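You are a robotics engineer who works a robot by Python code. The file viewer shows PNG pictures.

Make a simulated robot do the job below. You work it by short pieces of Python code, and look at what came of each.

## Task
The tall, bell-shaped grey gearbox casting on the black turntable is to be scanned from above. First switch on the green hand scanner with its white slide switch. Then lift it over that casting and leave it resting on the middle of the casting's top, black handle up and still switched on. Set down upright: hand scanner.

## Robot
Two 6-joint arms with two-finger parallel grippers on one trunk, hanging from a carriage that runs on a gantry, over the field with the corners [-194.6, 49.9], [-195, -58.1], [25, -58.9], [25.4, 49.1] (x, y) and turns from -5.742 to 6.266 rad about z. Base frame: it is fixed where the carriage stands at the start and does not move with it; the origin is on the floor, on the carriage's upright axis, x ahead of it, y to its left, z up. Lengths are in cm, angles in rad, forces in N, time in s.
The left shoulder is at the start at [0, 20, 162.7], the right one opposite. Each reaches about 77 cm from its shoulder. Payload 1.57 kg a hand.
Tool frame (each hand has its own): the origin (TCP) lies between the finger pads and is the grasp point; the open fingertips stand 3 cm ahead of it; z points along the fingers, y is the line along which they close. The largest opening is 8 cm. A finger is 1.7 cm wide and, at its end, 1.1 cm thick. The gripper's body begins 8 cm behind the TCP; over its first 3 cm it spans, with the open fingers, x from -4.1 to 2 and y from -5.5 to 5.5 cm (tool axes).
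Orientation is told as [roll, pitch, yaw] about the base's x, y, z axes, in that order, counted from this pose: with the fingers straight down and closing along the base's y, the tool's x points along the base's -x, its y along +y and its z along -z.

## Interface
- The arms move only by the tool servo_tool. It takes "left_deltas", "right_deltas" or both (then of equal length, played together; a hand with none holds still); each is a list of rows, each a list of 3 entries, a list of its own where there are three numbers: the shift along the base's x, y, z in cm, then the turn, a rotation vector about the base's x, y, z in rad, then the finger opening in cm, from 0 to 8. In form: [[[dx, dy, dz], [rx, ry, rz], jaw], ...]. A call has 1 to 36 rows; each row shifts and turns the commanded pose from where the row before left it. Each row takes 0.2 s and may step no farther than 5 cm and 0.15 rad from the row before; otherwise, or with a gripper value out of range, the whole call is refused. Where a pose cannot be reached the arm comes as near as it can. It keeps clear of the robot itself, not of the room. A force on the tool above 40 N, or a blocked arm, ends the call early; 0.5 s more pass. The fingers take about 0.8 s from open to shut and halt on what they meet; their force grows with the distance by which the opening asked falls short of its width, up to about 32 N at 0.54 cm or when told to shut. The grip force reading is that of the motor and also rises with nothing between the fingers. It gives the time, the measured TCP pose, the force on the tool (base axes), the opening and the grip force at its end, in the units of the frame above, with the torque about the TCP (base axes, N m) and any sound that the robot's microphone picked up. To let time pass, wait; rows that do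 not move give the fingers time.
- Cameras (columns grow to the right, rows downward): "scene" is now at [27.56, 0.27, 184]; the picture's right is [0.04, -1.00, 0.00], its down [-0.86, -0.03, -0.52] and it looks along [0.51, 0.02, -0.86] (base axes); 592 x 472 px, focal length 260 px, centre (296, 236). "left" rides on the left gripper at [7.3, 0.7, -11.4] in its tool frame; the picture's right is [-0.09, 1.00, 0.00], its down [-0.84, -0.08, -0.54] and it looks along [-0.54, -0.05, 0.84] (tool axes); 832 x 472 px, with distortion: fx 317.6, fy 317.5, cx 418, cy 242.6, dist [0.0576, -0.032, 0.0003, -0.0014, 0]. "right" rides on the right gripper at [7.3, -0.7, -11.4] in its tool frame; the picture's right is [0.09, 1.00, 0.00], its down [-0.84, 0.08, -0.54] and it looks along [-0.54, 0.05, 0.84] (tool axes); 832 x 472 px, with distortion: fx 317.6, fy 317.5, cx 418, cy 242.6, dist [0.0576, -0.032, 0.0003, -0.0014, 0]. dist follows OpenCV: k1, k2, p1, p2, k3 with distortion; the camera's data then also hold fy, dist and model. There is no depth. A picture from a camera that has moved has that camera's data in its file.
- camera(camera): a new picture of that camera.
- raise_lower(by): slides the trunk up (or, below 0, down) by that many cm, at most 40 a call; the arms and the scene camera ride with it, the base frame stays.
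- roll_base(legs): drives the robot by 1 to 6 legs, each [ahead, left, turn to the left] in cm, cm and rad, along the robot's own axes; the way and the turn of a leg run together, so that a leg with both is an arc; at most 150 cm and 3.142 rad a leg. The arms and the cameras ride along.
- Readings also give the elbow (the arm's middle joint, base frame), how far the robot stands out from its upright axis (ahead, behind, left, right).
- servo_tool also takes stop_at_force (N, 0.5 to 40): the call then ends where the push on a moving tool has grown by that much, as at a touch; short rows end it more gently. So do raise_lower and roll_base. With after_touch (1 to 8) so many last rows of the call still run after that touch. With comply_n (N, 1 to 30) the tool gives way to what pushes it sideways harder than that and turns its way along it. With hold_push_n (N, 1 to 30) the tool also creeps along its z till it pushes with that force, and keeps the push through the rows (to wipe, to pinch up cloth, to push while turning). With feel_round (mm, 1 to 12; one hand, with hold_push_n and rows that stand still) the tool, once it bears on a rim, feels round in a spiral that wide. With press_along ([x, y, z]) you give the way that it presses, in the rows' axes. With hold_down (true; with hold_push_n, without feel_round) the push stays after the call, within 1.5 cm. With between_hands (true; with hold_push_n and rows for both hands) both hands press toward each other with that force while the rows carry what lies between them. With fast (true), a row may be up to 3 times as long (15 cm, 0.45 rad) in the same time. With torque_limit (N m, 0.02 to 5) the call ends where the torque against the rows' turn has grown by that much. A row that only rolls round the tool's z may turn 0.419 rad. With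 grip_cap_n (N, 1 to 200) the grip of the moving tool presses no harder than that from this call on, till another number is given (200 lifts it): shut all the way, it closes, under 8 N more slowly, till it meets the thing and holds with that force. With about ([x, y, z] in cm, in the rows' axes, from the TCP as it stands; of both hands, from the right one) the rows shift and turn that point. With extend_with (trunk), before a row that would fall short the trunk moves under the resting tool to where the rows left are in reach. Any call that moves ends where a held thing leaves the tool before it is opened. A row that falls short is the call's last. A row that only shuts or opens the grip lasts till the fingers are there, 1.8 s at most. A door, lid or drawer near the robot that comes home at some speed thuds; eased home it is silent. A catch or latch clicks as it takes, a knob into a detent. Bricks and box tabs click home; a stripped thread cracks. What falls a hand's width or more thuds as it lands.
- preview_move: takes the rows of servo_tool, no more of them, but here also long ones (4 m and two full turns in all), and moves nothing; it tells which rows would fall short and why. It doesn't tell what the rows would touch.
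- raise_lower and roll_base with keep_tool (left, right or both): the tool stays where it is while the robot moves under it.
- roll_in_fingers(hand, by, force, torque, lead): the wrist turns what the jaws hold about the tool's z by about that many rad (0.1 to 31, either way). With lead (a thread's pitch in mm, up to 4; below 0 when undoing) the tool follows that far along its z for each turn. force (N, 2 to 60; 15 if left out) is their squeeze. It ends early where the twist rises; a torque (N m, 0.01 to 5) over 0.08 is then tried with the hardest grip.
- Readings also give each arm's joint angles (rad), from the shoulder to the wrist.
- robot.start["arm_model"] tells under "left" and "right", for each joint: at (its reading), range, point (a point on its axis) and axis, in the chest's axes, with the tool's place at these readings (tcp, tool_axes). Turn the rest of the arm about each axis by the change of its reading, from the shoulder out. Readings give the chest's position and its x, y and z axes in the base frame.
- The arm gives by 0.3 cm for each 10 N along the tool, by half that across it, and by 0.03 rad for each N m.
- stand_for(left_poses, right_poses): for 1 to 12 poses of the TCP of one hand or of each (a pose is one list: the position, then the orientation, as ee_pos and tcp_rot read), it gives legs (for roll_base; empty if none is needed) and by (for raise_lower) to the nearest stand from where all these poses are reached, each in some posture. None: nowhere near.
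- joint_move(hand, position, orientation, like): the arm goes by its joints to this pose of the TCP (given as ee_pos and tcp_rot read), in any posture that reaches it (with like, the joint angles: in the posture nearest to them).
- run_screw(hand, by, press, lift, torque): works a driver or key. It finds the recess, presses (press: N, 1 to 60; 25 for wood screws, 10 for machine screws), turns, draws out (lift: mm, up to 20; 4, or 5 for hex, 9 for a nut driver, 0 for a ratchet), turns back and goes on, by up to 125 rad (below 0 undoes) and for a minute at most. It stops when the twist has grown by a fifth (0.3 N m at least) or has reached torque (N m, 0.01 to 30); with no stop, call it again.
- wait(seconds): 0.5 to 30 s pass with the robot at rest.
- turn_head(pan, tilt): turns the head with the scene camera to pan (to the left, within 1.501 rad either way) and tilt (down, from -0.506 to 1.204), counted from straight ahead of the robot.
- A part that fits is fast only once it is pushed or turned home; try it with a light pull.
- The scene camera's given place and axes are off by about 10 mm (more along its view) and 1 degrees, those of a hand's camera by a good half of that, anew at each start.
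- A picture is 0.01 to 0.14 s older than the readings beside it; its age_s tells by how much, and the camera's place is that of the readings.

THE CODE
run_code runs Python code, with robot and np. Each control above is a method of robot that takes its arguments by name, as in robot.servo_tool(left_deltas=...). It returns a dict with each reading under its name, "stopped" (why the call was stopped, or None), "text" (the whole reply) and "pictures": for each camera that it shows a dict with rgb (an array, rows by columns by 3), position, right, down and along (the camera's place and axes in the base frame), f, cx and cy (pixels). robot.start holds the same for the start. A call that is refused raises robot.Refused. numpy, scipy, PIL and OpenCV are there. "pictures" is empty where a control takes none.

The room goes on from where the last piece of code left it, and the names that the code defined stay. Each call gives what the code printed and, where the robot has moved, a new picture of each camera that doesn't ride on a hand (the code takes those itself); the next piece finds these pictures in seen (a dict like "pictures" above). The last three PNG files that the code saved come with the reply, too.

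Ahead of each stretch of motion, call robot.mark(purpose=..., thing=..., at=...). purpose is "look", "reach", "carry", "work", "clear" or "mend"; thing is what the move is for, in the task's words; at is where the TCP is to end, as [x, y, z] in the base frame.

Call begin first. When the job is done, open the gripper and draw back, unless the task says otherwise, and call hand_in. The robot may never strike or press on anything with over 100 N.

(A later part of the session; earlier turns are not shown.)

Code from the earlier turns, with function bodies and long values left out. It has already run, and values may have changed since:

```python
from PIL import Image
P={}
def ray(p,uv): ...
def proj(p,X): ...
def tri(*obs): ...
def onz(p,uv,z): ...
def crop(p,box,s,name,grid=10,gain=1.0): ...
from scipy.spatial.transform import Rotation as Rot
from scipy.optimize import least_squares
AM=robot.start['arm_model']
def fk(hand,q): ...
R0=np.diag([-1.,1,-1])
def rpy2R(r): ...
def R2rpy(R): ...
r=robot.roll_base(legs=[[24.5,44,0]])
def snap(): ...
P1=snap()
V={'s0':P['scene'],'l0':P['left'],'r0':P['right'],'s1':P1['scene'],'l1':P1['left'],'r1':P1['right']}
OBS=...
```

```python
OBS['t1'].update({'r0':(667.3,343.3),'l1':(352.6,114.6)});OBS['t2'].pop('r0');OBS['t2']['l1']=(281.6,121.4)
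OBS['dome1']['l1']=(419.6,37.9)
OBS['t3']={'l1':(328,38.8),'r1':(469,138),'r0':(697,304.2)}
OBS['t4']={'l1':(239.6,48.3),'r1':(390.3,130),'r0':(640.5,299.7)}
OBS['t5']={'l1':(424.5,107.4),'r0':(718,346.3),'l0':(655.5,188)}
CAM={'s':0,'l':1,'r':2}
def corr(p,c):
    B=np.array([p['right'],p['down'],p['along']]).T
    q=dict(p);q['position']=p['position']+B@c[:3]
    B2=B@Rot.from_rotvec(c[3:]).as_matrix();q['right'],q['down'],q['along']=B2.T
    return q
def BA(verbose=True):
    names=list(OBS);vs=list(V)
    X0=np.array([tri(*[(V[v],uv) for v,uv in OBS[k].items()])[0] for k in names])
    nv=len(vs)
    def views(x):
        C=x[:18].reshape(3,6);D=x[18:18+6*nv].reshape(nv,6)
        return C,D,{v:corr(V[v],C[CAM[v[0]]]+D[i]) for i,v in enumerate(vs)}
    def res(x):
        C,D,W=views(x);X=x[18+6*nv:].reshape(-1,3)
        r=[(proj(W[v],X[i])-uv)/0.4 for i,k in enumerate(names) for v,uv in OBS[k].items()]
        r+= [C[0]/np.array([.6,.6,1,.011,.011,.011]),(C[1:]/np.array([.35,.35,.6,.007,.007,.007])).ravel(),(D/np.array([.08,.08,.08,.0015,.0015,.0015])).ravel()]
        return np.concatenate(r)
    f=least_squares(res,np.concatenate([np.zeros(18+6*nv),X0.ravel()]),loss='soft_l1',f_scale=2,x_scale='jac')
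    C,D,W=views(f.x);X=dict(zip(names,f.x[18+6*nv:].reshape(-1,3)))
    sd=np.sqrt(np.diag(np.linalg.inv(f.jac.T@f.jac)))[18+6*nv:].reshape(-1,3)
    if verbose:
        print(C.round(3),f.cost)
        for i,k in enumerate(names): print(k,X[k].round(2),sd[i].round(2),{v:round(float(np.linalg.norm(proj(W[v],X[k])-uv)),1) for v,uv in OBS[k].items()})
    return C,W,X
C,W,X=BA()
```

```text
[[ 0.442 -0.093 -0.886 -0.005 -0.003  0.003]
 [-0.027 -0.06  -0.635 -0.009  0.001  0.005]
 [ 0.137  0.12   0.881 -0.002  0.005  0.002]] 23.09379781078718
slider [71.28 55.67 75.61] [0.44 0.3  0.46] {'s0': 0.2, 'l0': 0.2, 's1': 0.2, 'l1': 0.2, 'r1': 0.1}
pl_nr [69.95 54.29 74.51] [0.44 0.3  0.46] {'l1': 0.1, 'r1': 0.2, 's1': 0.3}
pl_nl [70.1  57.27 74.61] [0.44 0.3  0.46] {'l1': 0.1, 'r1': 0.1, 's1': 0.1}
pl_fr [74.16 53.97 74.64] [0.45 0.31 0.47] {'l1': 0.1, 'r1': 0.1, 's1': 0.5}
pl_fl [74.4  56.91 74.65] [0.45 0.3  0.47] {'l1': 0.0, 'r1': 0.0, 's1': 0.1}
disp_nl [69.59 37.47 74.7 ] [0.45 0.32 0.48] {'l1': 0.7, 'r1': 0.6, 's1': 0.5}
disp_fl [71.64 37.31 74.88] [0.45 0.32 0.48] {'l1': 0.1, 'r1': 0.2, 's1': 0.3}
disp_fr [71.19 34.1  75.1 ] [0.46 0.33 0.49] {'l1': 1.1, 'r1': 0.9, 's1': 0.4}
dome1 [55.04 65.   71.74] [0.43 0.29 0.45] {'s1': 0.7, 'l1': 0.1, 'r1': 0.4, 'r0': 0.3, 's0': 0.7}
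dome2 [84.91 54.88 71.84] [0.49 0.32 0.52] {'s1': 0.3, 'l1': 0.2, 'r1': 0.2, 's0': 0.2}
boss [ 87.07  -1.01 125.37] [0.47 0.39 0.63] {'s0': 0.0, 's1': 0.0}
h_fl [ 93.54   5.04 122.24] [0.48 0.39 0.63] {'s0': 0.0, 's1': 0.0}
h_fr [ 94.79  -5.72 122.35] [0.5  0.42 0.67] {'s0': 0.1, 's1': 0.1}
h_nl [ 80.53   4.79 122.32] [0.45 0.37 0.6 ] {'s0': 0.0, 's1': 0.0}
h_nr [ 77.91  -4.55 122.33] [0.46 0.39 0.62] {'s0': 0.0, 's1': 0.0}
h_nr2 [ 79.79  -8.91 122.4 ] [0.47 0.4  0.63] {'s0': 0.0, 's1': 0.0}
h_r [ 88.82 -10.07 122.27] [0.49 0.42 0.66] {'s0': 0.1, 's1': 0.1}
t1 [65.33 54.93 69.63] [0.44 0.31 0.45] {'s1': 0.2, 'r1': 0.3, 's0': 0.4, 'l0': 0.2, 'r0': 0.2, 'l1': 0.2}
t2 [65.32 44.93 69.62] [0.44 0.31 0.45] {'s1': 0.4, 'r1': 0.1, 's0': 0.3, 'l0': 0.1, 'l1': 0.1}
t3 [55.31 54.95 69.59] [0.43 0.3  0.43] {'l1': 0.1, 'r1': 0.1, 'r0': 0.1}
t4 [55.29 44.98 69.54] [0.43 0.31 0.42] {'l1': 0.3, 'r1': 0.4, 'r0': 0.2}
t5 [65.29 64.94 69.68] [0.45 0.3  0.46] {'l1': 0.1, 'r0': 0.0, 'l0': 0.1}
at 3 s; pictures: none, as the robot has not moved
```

```python
def linedist(p,uv,A,u):
    o,d=ray(p,uv);n=np.cross(d,u);n/=np.linalg.norm(n);return abs((A-o)@n)
E=[('r1',(360,274)),('r1',(360,295.3)),('r1',(408,280.6)),('r1',(408,301.4)),('l1',(272,203.8)),('l1',(272,222.3)),('l1',(305,202.8)),('l1',(303,221)),('s1',(287,327.2)),('s1',(287,333.8)),('s1',(302,329)),('s1',(302,335.6))]
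def res(x):
    A=np.array([x[0],45,x[1]]);u=np.array([np.sin(x[2]),np.cos(x[2]),0])
    return [linedist(W[v],uv,A,u)-x[3] for v,uv in E]
f=least_squares(res,[71.5,80.5,.08,1.2]);print('handle',f.x,f.fun.round(2))
for nm,E2,g in (('postL',[('r1',(419,268)),('r1',(437.4,268)),('l1',(330,183)),('l1',(347.5,185)),('s1',(277,332))],[71.9,51]),('postR',[('r1',(332,257)),('r1',(351.6,257)),('l1',(248,185)),('l1',(267.5,187)),('s1',(311.7,335))],[71,39])):
    f=least_squares(lambda x:[linedist(W[v],uv,np.array([x[0],x[1],77]),np.array([0,0,1.]))-x[2] for v,uv in E2],g+[1.2]);print(nm,f.x,f.fun.round(2))
for uv in [(257,330.2),(332,339),(264.5,322.3),(262,338.5),(326.5,329.8),(325.5,346.5)]: print(uv,onz(W['s1'],uv,74.2))
for uv in [(461,238),(482.6,243),(468,232.4),(475,249.6),(463.5,238),(480.3,242.6)]: print('boss',onz(W['s1'],uv,125.37)-X['boss'].round(2))
for uv in [(432.5,223.7),(446,271),(523.5,291.3),(487,209.5),(504,291),(435,246)]: print('flange',onz(W['s1'],uv,122.3))
```

```text
handle [71.19237161 80.90886251  0.0844066   1.2356108 ] [ 0.06 -0.01  0.03  0.01  0.03  0.06  0.01  0.04 -0.05 -0.06 -0.05 -0.08]
postL [71.96007319 51.34419456  1.25307017] [-0.01  0.07  0.02 -0.01 -0.06]
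postR [70.85220689 39.71624047  1.17166001] [ 0.16 -0.08  0.04  0.08 -0.2 ]
(257, 330.2) [72.49 60.89 74.2 ]
(332, 339) [70.05 30.44 74.2 ]
(264.5, 322.3) [75.7  58.12 74.2 ]
(262, 338.5) [69.36 58.53 74.2 ]
(326.5, 329.8) [73.52 32.55 74.2 ]
(325.5, 346.5) [67.17 33.12 74.2 ]
boss [0.8  2.58 0.  ]
boss [-0.56 -2.61  0.  ]
boss [2.61 0.2  0.  ]
boss [-2.59  0.    0.  ]
boss [0.82 1.92 0.  ]
boss [-0.46 -2.05  0.  ]
flange [ 94.31   6.16 122.3 ]
flange [ 79.64   6.15 122.3 ]
flange [ 74.74 -11.57 122.3 ]
flange [ 99.87 -11.19 122.3 ]
flange [ 74.68  -6.79 122.3 ]
flange [ 86.97   7.21 122.3 ]
at 3 s; pictures: none, as the robot has not moved
```

```python
def Rx(a):return Rot.from_rotvec([a,0,0]).as_matrix()
def Ry(a):return Rot.from_rotvec([0,a,0]).as_matrix()
def Rz(a):return Rot.from_rotvec([0,0,a]).as_matrix()
IDX=[0,1,3,4,5,6]
def ik(hand,p,R,chest,q0):
    rg=np.array(AM[hand]['range'])[IDX]
    def res(x):
        q=np.zeros(7);q[IDX]=x;pp,RR,_=fk(hand,q)
        return np.concatenate([pp+chest-p,20*Rot.from_matrix(RR@R.T).as_rotvec()])
    f=least_squares(res,np.clip(np.array(q0)[IDX],rg[:,0]+1e-3,rg[:,1]-1e-3),bounds=(rg[:,0],rg[:,1]))
    q=np.zeros(7);q[IDX]=f.x;return q,np.linalg.norm(f.fun)
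YAW=-0.083
def RL(lean,side=0.2):return Rz(YAW)@Ry(-lean)@Rx(-side)@Rz(-np.pi/2)@R0
def RR_(th,yaw=YAW):return Rz(yaw)@Ry(-th)@Rz(np.pi/2)@R0
np.set_printoptions(precision=2,suppress=True,linewidth=160)
for cz in (127,129,131):
  for lean in (.12,.18,.25):
    o=[]
    for tx in (68.3,71.3):
        R=RL(lean);p=np.array([tx,55.8,75.1])-3*R[:,2]
        q,e=ik('left',p,R,np.array([24.5,44.1,cz]),[0,.5,0,.6,0,-.8,1.5]);o.append((q[[3,4,5,6]],round(e,2)))
    print(cz,lean,o)
for th in (.7,.8,.9):
    print('pick',th,ik('right',np.array([71.2,45.6,80.9]),RR_(th),np.array([24.5,44.1,129]),[-.6,.4,0,.7,.8,-.6,-1]))
    for z in (136.5,140):
        print(' place',z,ik('right',np.array([87.1,-1,z]),RR_(th,-.38),np.array([24.5,44.1,163.4]),[.38,1,0,.5,0,-.8,-1.57]))
```

```text
127 0.12 [(array([ 0.03,  0.26, -0.96, -1.74]), np.float64(3.78)), (array([ 0.03,  0.25, -0.96, -1.74]), np.float64(1.67))]
127 0.18 [(array([ 0.03,  0.27, -0.96, -1.77]), np.float64(4.33)), (array([ 0.03,  0.27, -0.96, -1.76]), np.float64(2.33))]
127 0.25 [(array([ 0.03,  1.59, -0.46,  3.  ]), np.float64(14.09)), (array([ 0.03,  1.68, -0.3 ,  3.  ]), np.float64(13.33))]
129 0.12 [(array([ 0.03,  0.26, -0.96, -1.75]), np.float64(2.56)), (array([ 0.03,  0.26, -0.94, -1.75]), np.float64(0.66))]
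129 0.18 [(array([ 0.03,  0.28, -0.95, -1.78]), np.float64(3.38)), (array([ 0.03,  0.27, -0.9 , -1.78]), np.float64(1.52))]
129 0.25 [(array([ 0.03,  1.65, -0.35,  3.  ]), np.float64(12.85)), (array([ 0.03,  1.71, -0.23,  3.  ]), np.float64(12.18))]
131 0.12 [(array([ 0.03,  0.27, -0.92, -1.76]), np.float64(1.66)), (array([ 0.15,  0.25, -0.94, -1.74]), np.float64(0.0))]
131 0.18 [(array([ 0.03,  0.29, -0.87, -1.8 ]), np.float64(2.51)), (array([ 0.03,  0.28, -0.83, -1.79]), np.float64(0.65))]
131 0.25 [(array([ 0.03,  1.69, -0.27,  3.  ]), np.float64(11.62)), (array([ 0.03,  1.74, -0.19,  3.  ]), np.float64(11.1))]
pick 0.7 (array([-0.61,  0.45,  0.  ,  1.03, -0.52, -0.96, -0.69]), np.float64(0.38124323848235525))
 place 136.5 (array([ 0.38,  1.18,  0.  ,  0.48,  0.  , -0.96, -1.57]), np.float64(0.026074028999694736))
 place 140 (array([ 0.38,  1.32,  0.  ,  0.32,  0.  , -0.96, -1.57]), np.float64(0.6836615411010222))
pick 0.8 (array([-0.64,  0.41,  0.  ,  1.04, -0.65, -0.91, -0.59]), np.float64(1.4526715673211874e-14))
 place 136.5 (array([ 0.38,  1.04,  0.  ,  0.72,  0.  , -0.96, -1.57]), np.float64(0.22852797944943654))
 place 140 (array([ 0.38,  1.16,  0.  ,  0.59,  0.  , -0.96, -1.57]), np.float64(1.478663133562778))
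pick 0.9 (array([-0.67,  0.39,  0.  ,  1.01, -0.8 , -0.84, -0.44]), np.float64(5.074910338860914e-14))
 place 136.5 (array([ 0.38,  0.93,  0.  ,  0.89,  0.  , -0.92, -1.57]), np.float64(2.587527842661725e-14))
 place 140 (array([ 0.38,  0.97,  0.  ,  0.91,  0.  , -0.96, -1.57]), np.float64(1.0129177358095867))
at 3 s; pictures: none, as the robot has not moved
```

```python
for name,txs in (('closed',(68.5,71.2)),('single',(71.0,73.7))):
 for lean in (.25,.3,.35,.4,.45,.5):
  for cz in (130,131,132,133,134,135):
    o=[]
    for tx in txs:
        R=RL(lean,.12);p=np.array([tx,55.8,75.2 if name=='closed' else 75.9])-3*R[:,2]
        q,e=ik('left',p,R,np.array([24.5,44.1,cz]),[0,.4,0,.9,0,-.8,-1.6]);o.append((q[[3,4,5,6]],round(float(e),2)))
    if max(o[0][1],o[1][1])<.05: print(name,lean,cz,o)
for th in (.95,1.05,1.15):
    print('pick',th,ik('right',np.array([71.2,45.6,80.9]),RR_(th),np.array([24.5,44.1,132]),[-.6,.4,0,.9,-.8,-.6,-1]))
    for z in (136.5,140):
        print(' place',z,ik('right',np.array([87.1,-1,z]),RR_(th,-.38),np.array([24.5,44.1,163.4]),[.38,1,0,.7,0,-.8,-1.57]))
```

```text
closed 0.4 135 [(array([ 1.02,  0.13, -0.93, -1.61]), 0.0), (array([ 0.8 ,  0.14, -0.85, -1.63]), 0.0)]
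closed 0.45 134 [(array([ 1.12,  0.12, -0.93, -1.6 ]), 0.0), (array([ 0.94,  0.14, -0.87, -1.63]), 0.0)]
closed 0.45 135 [(array([ 1.06,  0.13, -0.88, -1.61]), 0.0), (array([ 0.86,  0.14, -0.81, -1.64]), 0.0)]
closed 0.5 133 [(array([ 1.22,  0.12, -0.93, -1.6 ]), 0.0), (array([ 1.05,  0.13, -0.87, -1.62]), 0.0)]
closed 0.5 134 [(array([ 1.15,  0.13, -0.88, -1.61]), 0.0), (array([ 0.98,  0.14, -0.82, -1.63]), 0.0)]
closed 0.5 135 [(array([ 1.09,  0.13, -0.83, -1.62]), 0.0), (array([ 0.9 ,  0.15, -0.76, -1.65]), 0.0)]
single 0.35 135 [(array([ 0.81,  0.13, -0.93, -1.62]), 0.0), (array([ 0.35,  0.17, -0.71, -1.67]), 0.0)]
single 0.4 134 [(array([ 0.96,  0.13, -0.96, -1.61]), 0.0), (array([ 0.7 ,  0.15, -0.85, -1.64]), 0.0)]
single 0.4 135 [(array([ 0.88,  0.14, -0.9 , -1.62]), 0.0), (array([ 0.56,  0.16, -0.76, -1.66]), 0.0)]
single 0.45 134 [(array([ 1.01,  0.13, -0.91, -1.62]), 0.0), (array([ 0.78,  0.15, -0.82, -1.65]), 0.0)]
single 0.45 135 [(array([ 0.93,  0.14, -0.86, -1.63]), 0.0), (array([ 0.67,  0.16, -0.75, -1.66]), 0.0)]
single 0.5 133 [(array([ 1.11,  0.13, -0.91, -1.62]), 0.0), (array([ 0.92,  0.14, -0.84, -1.64]), 0.0)]
single 0.5 134 [(array([ 1.05,  0.13, -0.86, -1.62]), 0.0), (array([ 0.83,  0.15, -0.78, -1.65]), 0.0)]
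single 0.5 135 [(array([ 0.97,  0.14, -0.81, -1.64]), 0.0), (array([ 0.73,  0.16, -0.71, -1.67]), 0.0)]
pick 0.95 (array([-0.68,  0.45,  0.  ,  0.72, -1.07, -0.69, -0.11]), np.float64(9.101618401017518e-15))
 place 136.5 (array([ 0.38,  0.89,  0.  ,  0.94,  0.  , -0.88, -1.57]), np.float64(4.547840727728395e-14))
 place 140 (array([ 0.38,  0.92,  0.  ,  1.01,  0.  , -0.96, -1.57]), np.float64(0.4656904391940752))
pick 1.05 (array([-0.7 ,  0.48,  0.  ,  0.57, -1.37, -0.68,  0.2 ]), np.float64(4.683436145821313e-13))
 place 136.5 (array([ 0.38,  0.82,  0.  ,  1.01,  0.  , -0.77, -1.57]), np.float64(6.401793350515532e-14))
 place 140 (array([ 0.38,  0.84,  0.  ,  1.1 ,  0.  , -0.89, -1.57]), np.float64(6.418725195272081e-14))
pick 1.15 (array([-0.72,  0.59,  0.  ,  0.25, -1.75, -0.72,  0.64]), np.float64(0.29710423693407556))
 place 136.5 (array([ 0.38,  0.76,  0.  ,  1.04,  0.  , -0.65, -1.58]), np.float64(3.0506054100888637e-12))
 place 140 (array([ 0.38,  0.78,  0.  ,  1.14,  0.  , -0.77, -1.57]), np.float64(5.985780490186257e-14))
at 3 s; pictures: none, as the robot has not moved
```

```python
for name,txs in (('closed',(68.8,71.2)),):
 for lean in (.1,.15,.2,.25,.3,.35):
  for cz in (131,132,133,134,135,136,137,138):
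    o=[]
    for tx in txs:
        R=RL(lean,.12);p=np.array([tx,55.8,75.2 if name=='closed' else 75.9])-3*R[:,2]
        q,e=ik('left',p,R,np.array([24.5,44.1,cz]),[0,.4,0,.9,0,-.8,-1.6]);o.append((q[[3,4,5,6]],round(float(e),2)))
    if max(o[0][1],o[1][1])<.7: print(name,lean,cz,o)
for th in (.95,1.0,1.05):
  for cz in (133,134,135):
    print('pick',th,cz,ik('right',np.array([71.2,45.6,80.9]),RR_(th),np.array([24.5,44.1,cz]),[-.6,.4,0,.9,-.8,-.6,-1]))
```

```text
closed 0.2 135 [(array([ 0.54,  0.14, -0.96, -1.62]), 0.59), (array([ 0.25,  0.16, -0.8 , -1.65]), 0.5)]
closed 0.25 136 [(array([ 0.69,  0.14, -0.95, -1.61]), 0.0), (array([ 0.25,  0.17, -0.73, -1.66]), 0.43)]
closed 0.3 135 [(array([ 0.83,  0.13, -0.96, -1.61]), 0.54), (array([ 0.61,  0.14, -0.88, -1.63]), 0.0)]
closed 0.3 136 [(array([ 0.79,  0.13, -0.94, -1.61]), 0.0), (array([ 0.41,  0.16, -0.76, -1.66]), 0.0)]
closed 0.3 137 [(array([ 0.67,  0.14, -0.86, -1.63]), 0.0), (array([ 0.25,  0.18, -0.64, -1.68]), 0.45)]
closed 0.35 135 [(array([ 0.94,  0.13, -0.96, -1.61]), 0.12), (array([ 0.72,  0.14, -0.88, -1.63]), 0.0)]
closed 0.35 136 [(array([ 0.86,  0.13, -0.91, -1.61]), 0.0), (array([ 0.59,  0.15, -0.79, -1.65]), 0.0)]
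closed 0.35 137 [(array([ 0.76,  0.14, -0.84, -1.63]), 0.0), (array([ 0.35,  0.18, -0.64, -1.68]), 0.0)]
closed 0.35 138 [(array([ 0.64,  0.15, -0.76, -1.64]), 0.0), (array([ 0.25,  0.2 , -0.56, -1.7 ]), 0.58)]
pick 0.95 133 (array([-0.68,  0.5 ,  0.  ,  0.58, -1.17, -0.66,  0.02]), np.float64(9.107914821473683e-12))
pick 0.95 134 (array([-0.68,  0.61,  0.  ,  0.29, -1.41, -0.61,  0.31]), np.float64(3.1932579829764686e-13))
pick 0.95 135 (array([-0.67,  0.62,  0.  ,  0.25, -1.45, -0.58,  0.36]), np.float64(0.6213551045163884))
pick 1.0 133 (array([-0.69,  0.52,  0.  ,  0.49, -1.34, -0.65,  0.2 ]), np.float64(2.2252763678441502e-14))
pick 1.0 134 (array([-0.69,  0.61,  0.  ,  0.25, -1.54, -0.62,  0.44]), np.float64(0.31595210392255074))
pick 1.0 135 (array([-0.68,  0.6 ,  0.  ,  0.25, -1.55, -0.59,  0.45]), np.float64(0.9474849108903487))
pick 1.05 133 (array([-0.7 ,  0.61,  0.  ,  0.25, -1.61, -0.66,  0.51]), np.float64(0.06238806686686741))
pick 1.05 134 (array([-0.69,  0.6 ,  0.  ,  0.25, -1.62, -0.64,  0.52]), np.float64(0.6837697524574542))
pick 1.05 135 (array([-0.68,  0.59,  0.  ,  0.25, -1.64, -0.61,  0.54]), np.float64(1.3159940393323855))
at 3 s; pictures: none, as the robot has not moved
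```

```python
def pose(r,h): return np.array(r[h+'_ee_pos'],float),rpy2R(r[h+'_tcp_rot'])
def sm(s): return s*s*(3-2*s)
def slerp(Ra,Rb,s): return Rot.from_rotvec(s*Rot.from_matrix(Rb@Ra.T).as_rotvec()).as_matrix()@Ra
def torows(path):
    return [[(b[0]-a[0]).tolist(),Rot.from_matrix(b[1]@a[1].T).as_rotvec().tolist(),float(b[2])] for a,b in zip(path[:-1],path[1:])]
def bez(pts,s):
    pts=[np.array(p,float) for p in pts]
    while len(pts)>1: pts=[a*(1-s)+b*s for a,b in zip(pts[:-1],pts[1:])]
    return pts[0]
def mkpath(pts,Ra,Rb,ja,jb,n):
    return [(bez(pts,sm(i/n)),slerp(Ra,Rb,sm(i/n)),ja+(jb-ja)*min(1,1.3*i/n)) for i in range(n+1)]
def check(hand,path,chest,q,every=2):
    for i,(p,R,j) in enumerate(path):
        q,e=ik(hand,p,R,np.array(chest),q)
        if i%every==0 or e>.05 or i==len(path)-1: print(hand,i,p,q[IDX],round(e,2))
    return q
H=np.array([71.25,45.6,80.9]);RG=RR_(1.0)
preR=H-8*RG[:,2]
RLp=RL(.85,.15);preL=np.array([66.8,57.0,80.5])-3*RLp[:,2]
Ed=23
pl,Rl=pose(r,'left');pr,Rr=pose(r,'right')
aL=preL+[0,0,Ed];aR=preR+[0,0,Ed]
pathL=mkpath([pl,[58,63.5,102],aL],Rl,RLp,8,0,20)
pathR=mkpath([pr,[57,46.7,103.5],aR],Rr,RG,8,6.5,20)
ql=check('left',pathL,r['chest position'],r['left_joint angles'],4);qr=check('right',pathR,r['chest position'],r['right_joint angles'],4)
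print(ik('left',preL,RLp,np.array([24.5,44.1,131.7]),ql),ik('right',preR,RG,np.array([24.5,44.1,131.7]),qr))
for tx in (68.8,72): 
    R=RL(.6,.15);print(ik('left',np.array([tx,55.8,75.5])-3*R[:,2],R,np.array([24.5,44.1,131.7]),ql))
print(max(np.linalg.norm(x[1]) for x in torows(pathR)))
print(robot.preview_move(left_deltas=torows(pathL),right_deltas=torows(pathR))['text'])
```

```text
left 0 [ 47.67  63.95 100.04] [-0.01 -0.35  1.47 -0.   -0.62  0.01] 0.0
left 4 [ 49.78  63.8  100.46] [-0.03 -0.31  1.44 -0.04 -0.58 -0.11] 0.0
left 8 [ 54.48  62.96 101.61] [-0.06 -0.23  1.36 -0.07 -0.48 -0.47] 0.0
left 12 [ 59.5   61.09 103.21] [-0.07 -0.13  1.27  0.08 -0.37 -1.09] 0.0
left 16 [ 63.2   58.79 104.75] [-0.07 -0.04  1.19  0.36 -0.34 -1.75] 0.0
left 20 [ 64.62  57.63 105.46] [-0.07  0.    1.16  0.47 -0.36 -2.03] 0.0
right 0 [51.8  47.79 99.97] [-0.71  0.56  0.4   0.   -0.96  0.71] 0.0
right 3 [ 52.44  47.66 100.4 ] [-0.74  0.57  0.39 -0.08 -0.96  0.7 ] 0.09
right 4 [ 52.91  47.57 100.72] [-0.76  0.58  0.38 -0.14 -0.96  0.7 ] 0.14
right 5 [ 53.48  47.46 101.1 ] [-0.78  0.59  0.36 -0.21 -0.96  0.69] 0.2
right 6 [ 54.16  47.34 101.55] [-0.8   0.6   0.35 -0.29 -0.96  0.68] 0.25
right 7 [ 54.92  47.22 102.05] [-0.83  0.61  0.35 -0.38 -0.96  0.66] 0.29
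right 8 [ 55.75  47.09 102.6 ] [-0.85  0.6   0.34 -0.47 -0.96  0.65] 0.34
right 9 [ 56.65  46.96 103.19] [-0.87  0.6   0.35 -0.57 -0.96  0.62] 0.38
right 10 [ 57.59  46.84 103.8 ] [-0.89  0.58  0.37 -0.66 -0.96  0.59] 0.42
right 11 [ 58.55  46.72 104.42] [-0.9   0.55  0.42 -0.75 -0.96  0.54] 0.43
right 12 [ 59.52  46.61 105.05] [-0.9   0.5   0.49 -0.84 -0.96  0.48] 0.37
right 13 [ 60.48  46.51 105.66] [-0.9   0.44  0.6  -0.9  -0.96  0.39] 0.14
right 16 [ 63.    46.28 107.25] [-0.88  0.37  0.68 -1.12 -0.87  0.26] 0.0
right 20 [ 64.54  46.16 108.22] [-0.84  0.34  0.7  -1.27 -0.78  0.21] 0.0
(array([-0.07, -0.1 ,  0.  ,  1.64,  0.25, -0.7 , -1.77]), np.float64(6.861516767902566e-12)) (array([-0.83,  0.16,  0.  ,  1.32, -0.93, -0.96, -0.32]), np.float64(0.43630523728978254))
(array([-0.11,  0.14,  0.  ,  1.32,  0.18, -0.87, -1.67]), np.float64(1.109337445216867e-11))
(array([-0.1 ,  0.26,  0.  ,  1.15,  0.19, -0.82, -1.69]), np.float64(2.2327965046184399e-10))
0.13009777183794474
right hand would fall short: row 6 (row 6: joint 5 at its end (1 is at the shoulder); short by 0.9 cm and 0.105 rad; another posture of the arm reaches the last pose; with extend_with the robot looks for a place from which the rows are in reach)
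at 3 s; pictures: scene
```

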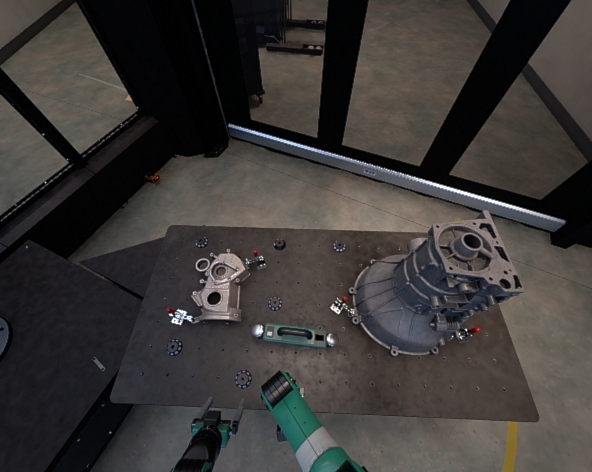

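```python
preR=H-5.5*RG[:,2];Ed=24.5
aL=preL+[0,0,Ed];aR=preR+[0,0,Ed]
n=20
pathL=[(bez([pl,[58,63.5,102.5],aL],s),Rz(YAW*s)@Ry(-.498-.352*s)@Rx(-.15*s)@Rz(-np.pi/2*s)@R0,8*max(0,1-1.3*i/n)) for i in range(n+1) for s in [sm(i/n)]]
pathR=[(bez([pr,aR],s),Rz(YAW*s)@Ry(-1.0*(1-(1-s)**1.3))@Rz(np.pi/2*s)@R0,8.) for i in range(n+1) for s in [sm(i/n)]]
ql=check('left',pathL,r['chest position'],r['left_joint angles'],4);qr=check('right',pathR,r['chest position'],r['right_joint angles'],4)
print(ik('left',preL,RLp,np.array([24.5,44.1,132]),ql),ik('right',preR,RG,np.array([24.5,44.1,132]),qr))
print(max(np.linalg.norm(x[1]) for x in torows(pathR)))
print(robot.preview_move(left_deltas=torows(pathL),right_deltas=torows(pathR))['text'])
```

```text
left 0 [ 47.67  63.95 100.04] [-0.01 -0.35  1.47 -0.01 -0.62  0.01] 0.0
left 4 [ 49.78  63.8  100.57] [ 0.01 -0.31  1.45  0.05 -0.6  -0.22] 0.0
left 8 [ 54.48  62.96 102.02] [ 0.03 -0.22  1.4   0.16 -0.56 -0.74] 0.0
left 12 [ 59.5   61.09 104.07] [ 0.   -0.13  1.34  0.28 -0.51 -1.3 ] 0.0
left 16 [ 63.2   58.79 106.05] [-0.05 -0.05  1.29  0.36 -0.45 -1.76] 0.0
left 20 [ 64.62  57.63 106.96] [-0.07 -0.02  1.27  0.39 -0.42 -1.94] 0.0
right 0 [51.8  47.79 99.97] [-0.71  0.55  0.41  0.   -0.96  0.71] 0.0
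right 1 [ 51.91  47.78 100.03] [-0.72  0.55  0.42 -0.01 -0.96  0.71] 0.07
right 2 [ 52.22  47.74 100.21] [-0.72  0.53  0.45 -0.03 -0.96  0.7 ] 0.24
right 3 [ 52.7   47.68 100.48] [-0.73  0.51  0.5  -0.06 -0.96  0.67] 0.47
right 4 [ 53.34  47.6  100.84] [-0.74  0.47  0.58 -0.11 -0.96  0.64] 0.68
right 5 [ 54.12  47.51 101.28] [-0.75  0.41  0.69 -0.17 -0.96  0.6 ] 0.75
right 6 [ 55.    47.4  101.78] [-0.76  0.36  0.79 -0.23 -0.96  0.56] 0.61
right 7 [ 55.98  47.28 102.34] [-0.78  0.32  0.88 -0.3  -0.96  0.5 ] 0.29
right 8 [ 57.02  47.15 102.93] [-0.79  0.29  0.92 -0.38 -0.95  0.45] 0.0
right 12 [ 61.41  46.62 105.41] [-0.82  0.28  0.87 -0.81 -0.8   0.33] 0.0
right 16 [ 65.09  46.17 107.5 ] [-0.81  0.36  0.67 -1.21 -0.73  0.31] 0.0
right 20 [ 66.64  45.98 108.37] [-0.79  0.42  0.57 -1.34 -0.72  0.27] 0.0
(array([-0.07, -0.09,  0.  ,  1.62,  0.25, -0.69, -1.77]), np.float64(2.5814155708340505e-14)) (array([-0.79,  0.24,  0.  ,  1.16, -0.97, -0.89, -0.26]), np.float64(1.7544516736396547e-10))
0.1381348528492498
right hand would fall short: row 3, 4, 5, 17, 19 (row 3: joint 5 at its end (1 is at the shoulder); short by 0.3 cm and 0.035 rad; another posture of the arm reaches the last pose; with extend_with the robot looks for a place from which the rows are in reach)
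at 3 s; pictures: scene
```

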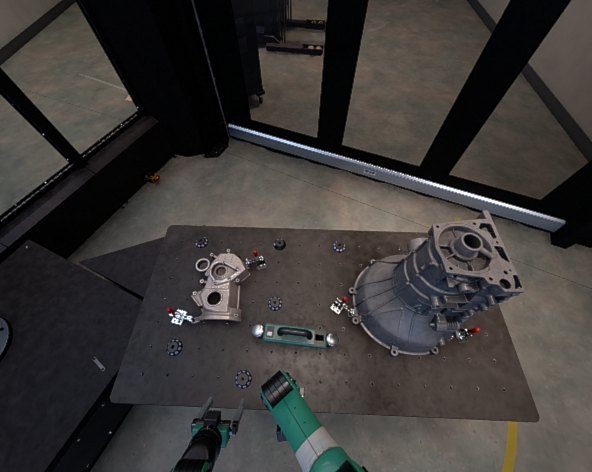

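```python
ch=np.array(r['chest position'])
def jpath(hand,q0,q1,p0,Ra,ch,n,ja,jb):
    q0=np.array(q0);pp,Rr0,_=fk(hand,q0);dp=p0-(pp+ch);dR=Ra@Rr0.T;out=[]
    for i in range(n+1):
        s=sm(i/n);pp,R,_=fk(hand,q0+(q1-q0)*s)
        out.append((pp+ch+dp*(1-s),Rot.from_matrix(slerp(dR,np.eye(3),s)@R).as_matrix(),ja+(jb-ja)*s))
    return out
pathR=jpath('right',r['right_joint angles'],qr,pr,Rr,ch,n,8,8)
print([p[0] for p in pathR[::4]],max(np.linalg.norm(x[1]) for x in torows(pathR)))
for dy in (0,1.5,3):
    pL=[(bez([pl,[58,63.5,102.5],aL+[0,dy,0]],s),Rz(YAW*s)@Ry(-.498-.352*s)@Rx(-.15*s)@Rz(-np.pi/2*s)@R0,8*max(0,1-1.3*i/n)) for i in range(n+1) for s in [sm(i/n)]]
    print(dy,robot.preview_move(left_deltas=torows(pL),right_deltas=torows(pathR))['text'])
# working poses, shifted up as if the trunk were already down
for side in (.15,.25,.35):
    up=np.array([0,0,30.7]);R=RL(.6,side)
    pL2=pL+mkpath([pL[-1][0],np.array([68.8,55.9,75.5])-3*R[:,2]+up],pL[-1][1],R,0,0,8)[1:]
    pL2+=mkpath([pL2[-1][0],pL2[-1][0]+[3.2,-.25,0]],R,R,0,0,4)[1:]
    pR2=pathR+mkpath([pathR[-1][0],H+up],RG,RG,8,2.4,8)[1:];pR2+=[pR2[-1]]*4
    print(side,robot.preview_move(left_deltas=torows(pL2),right_deltas=torows(pR2))['text'])
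```

```text
[array([51.8 , 47.79, 99.97]), array([53.59, 46.38, 99.9 ]), array([ 58.02,  44.1 , 100.89]), array([ 62.85,  43.6 , 103.75]), array([ 65.81,  44.98, 106.96]), array([ 66.64,  45.98, 108.37])] 0.13072618818836695
0 every row is in reach
1.5 every row is in reach
3 every row is in reach
0.15 every row is in reach
0.25 every row is in reach
0.35 every row is in reach
at 3 s; pictures: scene
```

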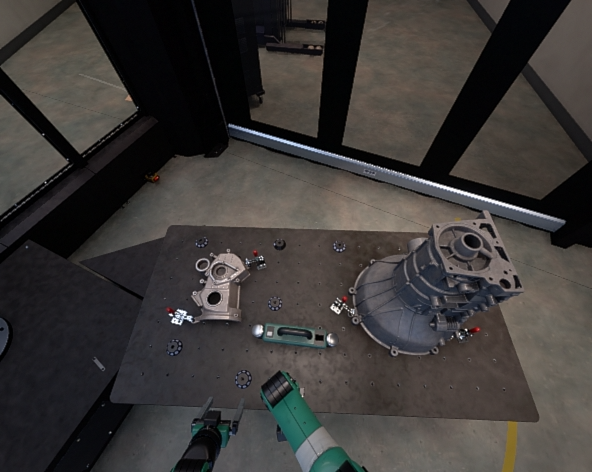

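```python
RLp=RL(.85,.25);preL=np.array([66.8,57.6,80.5])-3*RLp[:,2];aL=preL+[0,0,Ed]
pathL=[(bez([pl,[58,63.5,102.5],aL],s),Rz(YAW*s)@Ry(-.498-.352*s)@Rx(-.25*s)@Rz(-np.pi/2*s)@R0,8*max(0,1-1.3*i/n)) for i in range(n+1) for s in [sm(i/n)]]
robot.mark(purpose="reach",thing="hand scanner's black handle and white slide switch",at=preR.round(1).tolist())
r=robot.servo_tool(left_deltas=torows(pathL),right_deltas=torows(pathR))
print(r['text']);print(aL,aR,R2rpy(RLp),R2rpy(RG))
P2=snap()
Image.fromarray(P2['left']['rgb']).save('l.png');Image.fromarray(P2['right']['rgb']).save('r.png')
```

```text
time: 7.5
left_ee_pos: [64.65, 58.68, 106.78]
left_tcp_rot: [0.859, -0.16, -1.848]
left_contact_force: [-0.7, -0.3, 0.1]
left_torque: [-0.01, 0.04, 0.04]
left_opening: 0.02
left_finger_force: 25.4
left_joint angles: [0.063, -0.003, 0.0, 1.229, 0.75, -0.536, -2.353]
left_elbow: [28.06, 64.41, 132.33]
right_ee_pos: [66.8, 46.12, 108.37]
right_tcp_rot: [-1.003, -0.004, 1.489]
right_contact_force: [-1.3, 0.5, -0.1]
right_torque: [-0.01, -0.02, 0.0]
right_opening: 8.02
right_finger_force: 0.1
right_joint angles: [-0.792, 0.417, 0.0, 0.562, -1.354, -0.721, 0.284]
right_elbow: [35.52, 35.34, 136.26]
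left joints allow a turn about the tool's z of: [0.524, -5.411]
right joints allow a turn about the tool's z of: [2.618, -3.316]
trunk travel left (down, up): [-62.7, 0.9]
robot x, y, heading: [24.69, 44.31, 0.001]
stands out: [47.4, 9.4, 28.0, 28.9]
chest position: [24.53, 44.13, 162.7]
chest axes: [[1.0, -0.0026, 0.0], [0.0026, 1.0, 0.0], [0.0, 0.0, 1.0]]
head pan, tilt: [0.037, 1.03]
[ 64.69  58.52 106.92] [ 66.64  45.98 108.37] [ 0.87 -0.16 -1.84] [-1.   -0.    1.49]
at 8 s; pictures: scene, l.png, r.png
```

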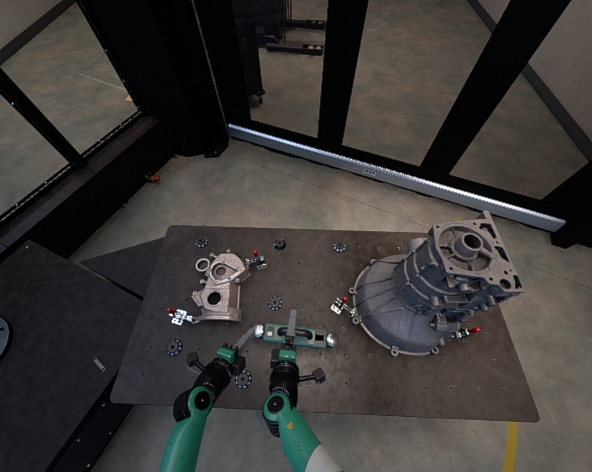

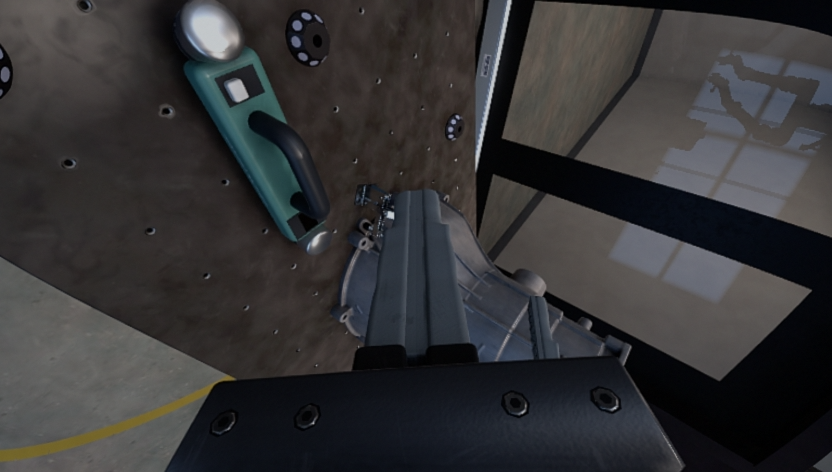

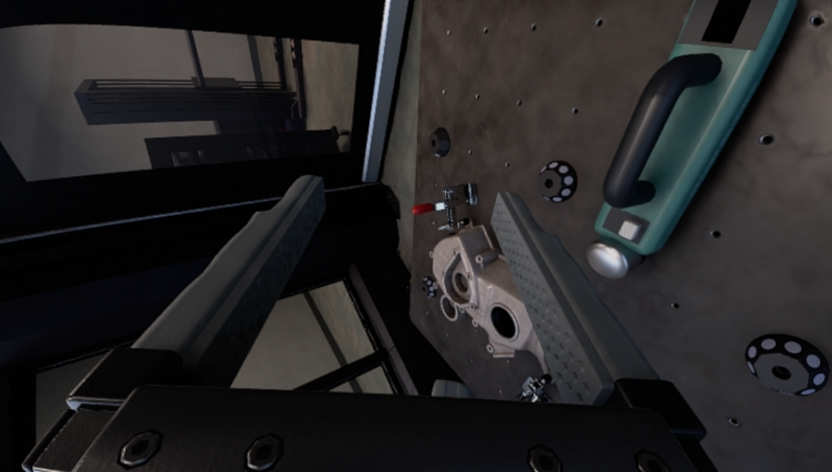

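```python
V['l2']=P2['left'];V['r2']=P2['right']
for v in ('l2','r2'):
    w=corr(V[v],C[CAM[v[0]]]);print(v,{k:proj(w,X[k]).round(1) for k in X if not k.startswith(('h_','boss'))})
crop(P2['left'],(150,5,345,135),6,'l.png',10,1.6)
crop(P2['right'],(535,125,795,265),5,'r.png',10,1.6)
crop(P2['right'],(590,195,660,255),14,'a.png',5,1.6)
```

```text
l2 {'slider': array([237.4,  92.7]), 'pl_nr': array([229.4, 108.9]), 'pl_nl': array([213. ,  80.7]), 'pl_fr': array([263.7,  93.9]), 'pl_fl': array([250.9,  66. ]), 'disp_nl': array([297.5, 216.6]), 'disp_fl': array([309.2, 209.4]), 'disp_fr': array([316.3, 225.7]), 'dome1': array([-31.6,  76.1]), 'dome2': array([316.2,  43.7]), 't1': array([166.5, 113.8]), 't2': array([224.4, 183.8]), 't3': array([ 68.2, 165.7]), 't4': array([149.2, 232.1]), 't5': array([83. ,  8.8])}
r2 {'slider': array([630.3, 230. ]), 'pl_nr': array([652.7, 221.5]), 'pl_nl': array([640.4, 244.7]), 'pl_fr': array([614.8, 206. ]), 'pl_fl': array([604.5, 227.3]), 'disp_nl': array([734. ,  43.4]), 'disp_fl': array([706.5,  40.7]), 'disp_fr': array([727.3,  -3.1]), 'dome1': array([783.5, 372.9]), 'dome2': array([551. , 183.8]), 't1': array([718.4, 234.1]), 't2': array([769.3, 139.6]), 't3': array([845.9, 280.8]), 't4': array([894. , 176.6]), 't5': array([678.3, 306.4])}
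at 8 s; pictures: l.png, r.png, a.png
```

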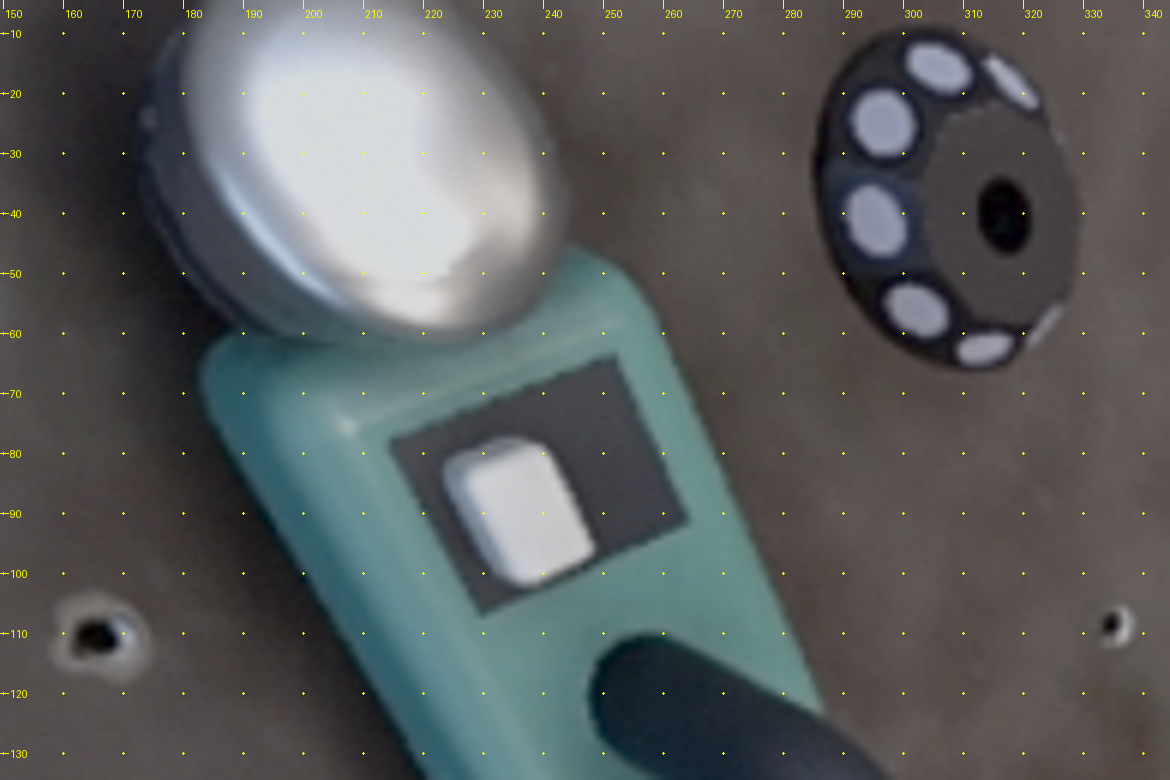

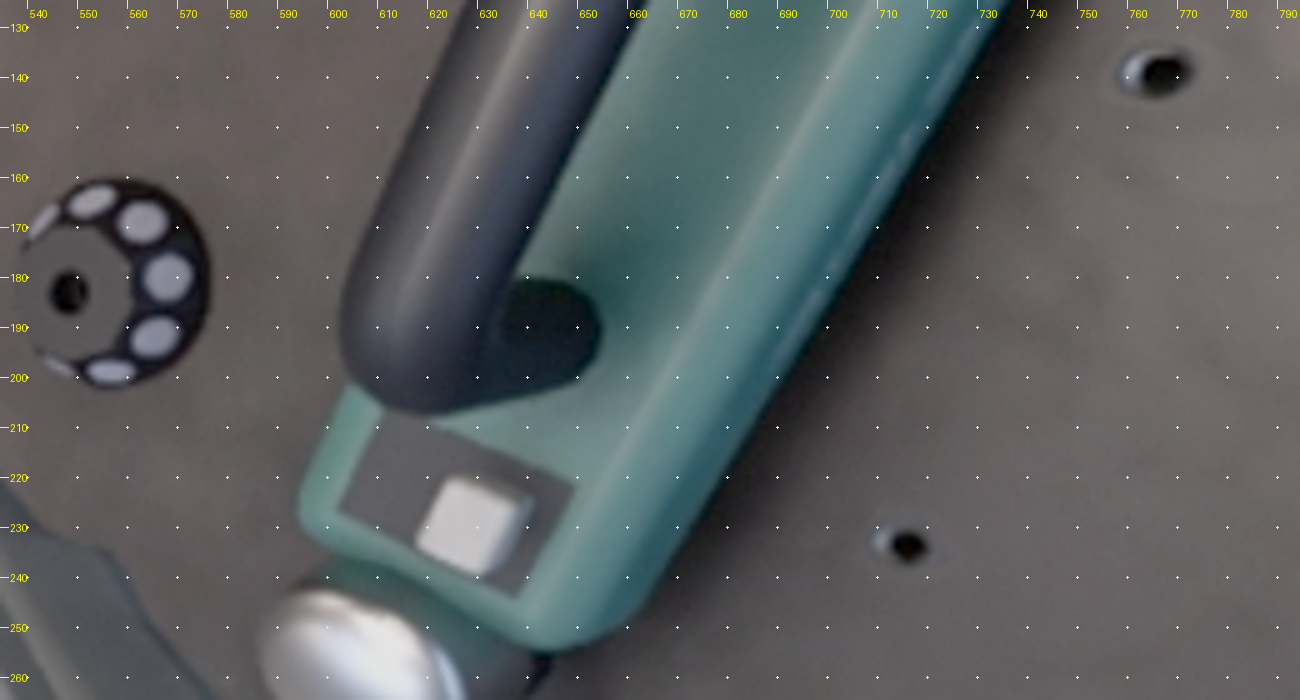

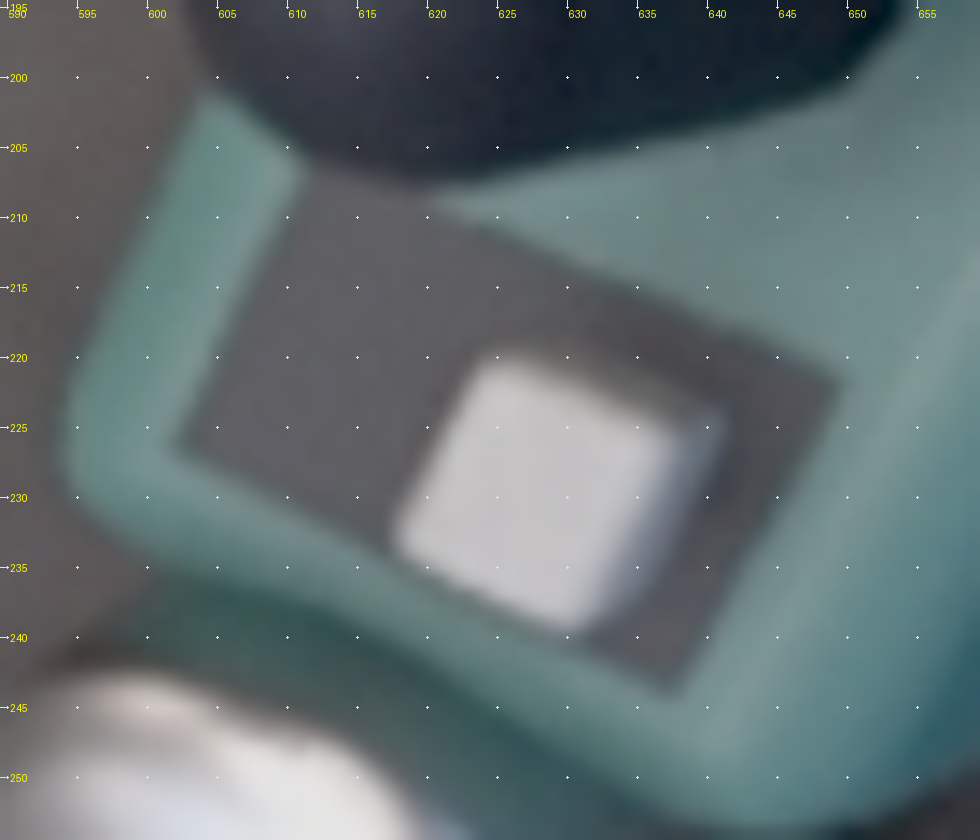

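```python
def add(v,d):
    for k,uv in d.items(): OBS.setdefault(k,{})[v]=uv
add('l2',{'slider':(237.7,90.3),'pl_nr':(229.9,107.3),'pl_nl':(213.8,77.9),'pl_fr':(264.6,91.5),'pl_fl':(252,63.1),'dome2':(316.9,40.2),'t1':(166.4,110.8)})
add('r2',{'slider':(627.5,229.6),'pl_nr':(649.8,221.5),'pl_nl':(637.6,244.7),'pl_fl':(601.6,226.7),'dome2':(548.2,183.2),'t1':(715.2,233.5),'t2':(765.7,139.2),'dome1':(780.8,372.7)})
for k in ('disp_nl','disp_fl','disp_fr'): OBS.pop(k)
C,W,X=BA()
E+=[('r2',(627.2,125)),('r2',(664,125)),('r2',(607.5,172)),('r2',(641,172))]
f=least_squares(res,[71.5,80.5,.08,1.2]);print('handle',f.x,f.x[2],f.fun.round(2))
```

```text
[[ 0.38 -0.16 -1.4  -0.   -0.    0.  ]
 [-0.09  0.09 -0.65 -0.01  0.    0.01]
 [ 0.22  0.26  0.85 -0.    0.01  0.  ]] 17.567137652230134
slider [71.3  55.74 75.89] [0.13 0.08 0.2 ] {'s0': 0.1, 'l0': 0.1, 's1': 0.1, 'l1': 0.2, 'r1': 0.1, 'l2': 0.2, 'r2': 0.1}
pl_nr [69.92 54.35 74.88] [0.13 0.08 0.21] {'l1': 0.3, 'r1': 0.1, 's1': 0.3, 'l2': 0.3, 'r2': 0.2}
pl_nl [70.12 57.34 74.92] [0.13 0.08 0.21] {'l1': 0.0, 'r1': 0.2, 's1': 0.2, 'l2': 0.3, 'r2': 0.3}
pl_fr [74.21 54.04 74.91] [0.15 0.08 0.22] {'l1': 0.1, 'r1': 0.1, 's1': 0.4, 'l2': 0.2}
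pl_fl [74.48 56.98 74.9 ] [0.14 0.08 0.22] {'l1': 0.0, 'r1': 0.2, 's1': 0.1, 'l2': 0.2, 'r2': 0.0}
dome1 [55.08 65.03 72.04] [0.11 0.1  0.22] {'s1': 0.6, 'l1': 0.1, 'r1': 0.4, 'r0': 0.3, 's0': 0.6, 'r2': 0.2}
dome2 [85.08 55.   72.  ] [0.19 0.09 0.27] {'s1': 0.5, 'l1': 0.1, 'r1': 0.1, 's0': 0.2, 'l2': 0.2, 'r2': 0.2}
boss [ 87.02  -1.   125.89] [0.38 0.31 0.54] {'s0': 0.0, 's1': 0.0}
h_fl [ 93.5    5.05 122.77] [0.38 0.3  0.54] {'s0': 0.0, 's1': 0.0}
h_fr [ 94.75  -5.72 122.88] [0.42 0.33 0.58] {'s0': 0.1, 's1': 0.1}
h_nl [ 80.48   4.8  122.83] [0.35 0.28 0.51] {'s0': 0.0, 's1': 0.0}
h_nr [ 77.86  -4.55 122.83] [0.37 0.3  0.54] {'s0': 0.0, 's1': 0.0}
h_nr2 [ 79.74  -8.92 122.91] [0.39 0.32 0.55] {'s0': 0.0, 's1': 0.0}
h_r [ 88.78 -10.07 122.79] [0.41 0.34 0.58] {'s0': 0.1, 's1': 0.1}
t1 [65.4  55.02 69.87] [0.12 0.08 0.21] {'s1': 0.2, 'r1': 0.4, 's0': 0.4, 'l0': 0.2, 'r0': 0.3, 'l1': 0.1, 'l2': 0.3, 'r2': 0.2}
t2 [65.41 45.03 69.86] [0.13 0.08 0.22] {'s1': 0.4, 'r1': 0.0, 's0': 0.3, 'l0': 0.2, 'l1': 0.0, 'r2': 0.1}
t3 [55.39 55.02 69.85] [0.12 0.08 0.21] {'l1': 0.2, 'r1': 0.2, 'r0': 0.1}
t4 [55.39 45.08 69.78] [0.12 0.08 0.19] {'l1': 0.3, 'r1': 0.3, 'r0': 0.2}
t5 [65.33 64.99 69.97] [0.15 0.11 0.23] {'l1': 0.0, 'r0': 0.0, 'l0': 0.0}
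handle [71.28 81.12  0.08  1.25] 0.08344104968463277 [ 0.06 -0.03  0.03 -0.02  0.02  0.03 -0.    0.02 -0.09 -0.04 -0.1  -0.05  0.14 -0.02  0.05  0.01]
at 8 s; pictures: none, as the robot has not moved
```

```python
H=np.array([71.33,45.65,81.15])
robot.mark(purpose="reach",thing="hand scanner's black handle and white slide switch",at=[66.8,46.1,84.1])
r=robot.raise_lower(by=-24.3)
print(r['stopped'],r['left_ee_pos'],r['right_ee_pos'],r['chest position'])
if not r['stopped']:
    r=robot.raise_lower(by=-6.2,keep_tool='both')
print(r['text'])
P3=snap()
Image.fromarray(P3['left']['rgb']).save('l.png');Image.fromarray(P3['right']['rgb']).save('r.png')
```

```text
None [64.72, 58.46, 82.5] [66.81, 46.04, 84.21] [24.51, 44.18, 138.47]
time: 12.7
left_ee_pos: [64.6, 58.71, 82.7]
left_tcp_rot: [0.861, -0.162, -1.845]
left_contact_force: [-0.2, -0.2, 0.7]
left_torque: [0.0, 0.0, 0.01]
left_opening: 0.02
left_finger_force: 24.7
left_joint angles: [0.059, -0.08, 0.0, 1.593, 0.522, -0.768, -2.065]
left_elbow: [25.62, 64.26, 101.64]
right_ee_pos: [66.8, 46.05, 84.21]
right_tcp_rot: [-1.003, -0.004, 1.489]
right_contact_force: [-0.6, -0.5, 0.4]
right_torque: [0.0, -0.01, -0.01]
right_opening: 8.02
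right_finger_force: 0.1
right_joint angles: [-0.794, 0.237, 0.0, 1.159, -0.976, -0.892, -0.25]
right_elbow: [31.89, 31.51, 103.68]
trunk travel left (down, up): [-32.2, 31.4]
robot x, y, heading: [24.69, 44.31, 0.001]
stands out: [47.4, 9.4, 28.0, 28.9]
chest position: [24.73, 44.25, 132.28]
chest axes: [[1.0, -0.0026, 0.0], [0.0026, 1.0, 0.0], [0.0, 0.0, 1.0]]
head pan, tilt: [0.037, 1.03]
at 13 s; pictures: scene, l.png, r.png
```

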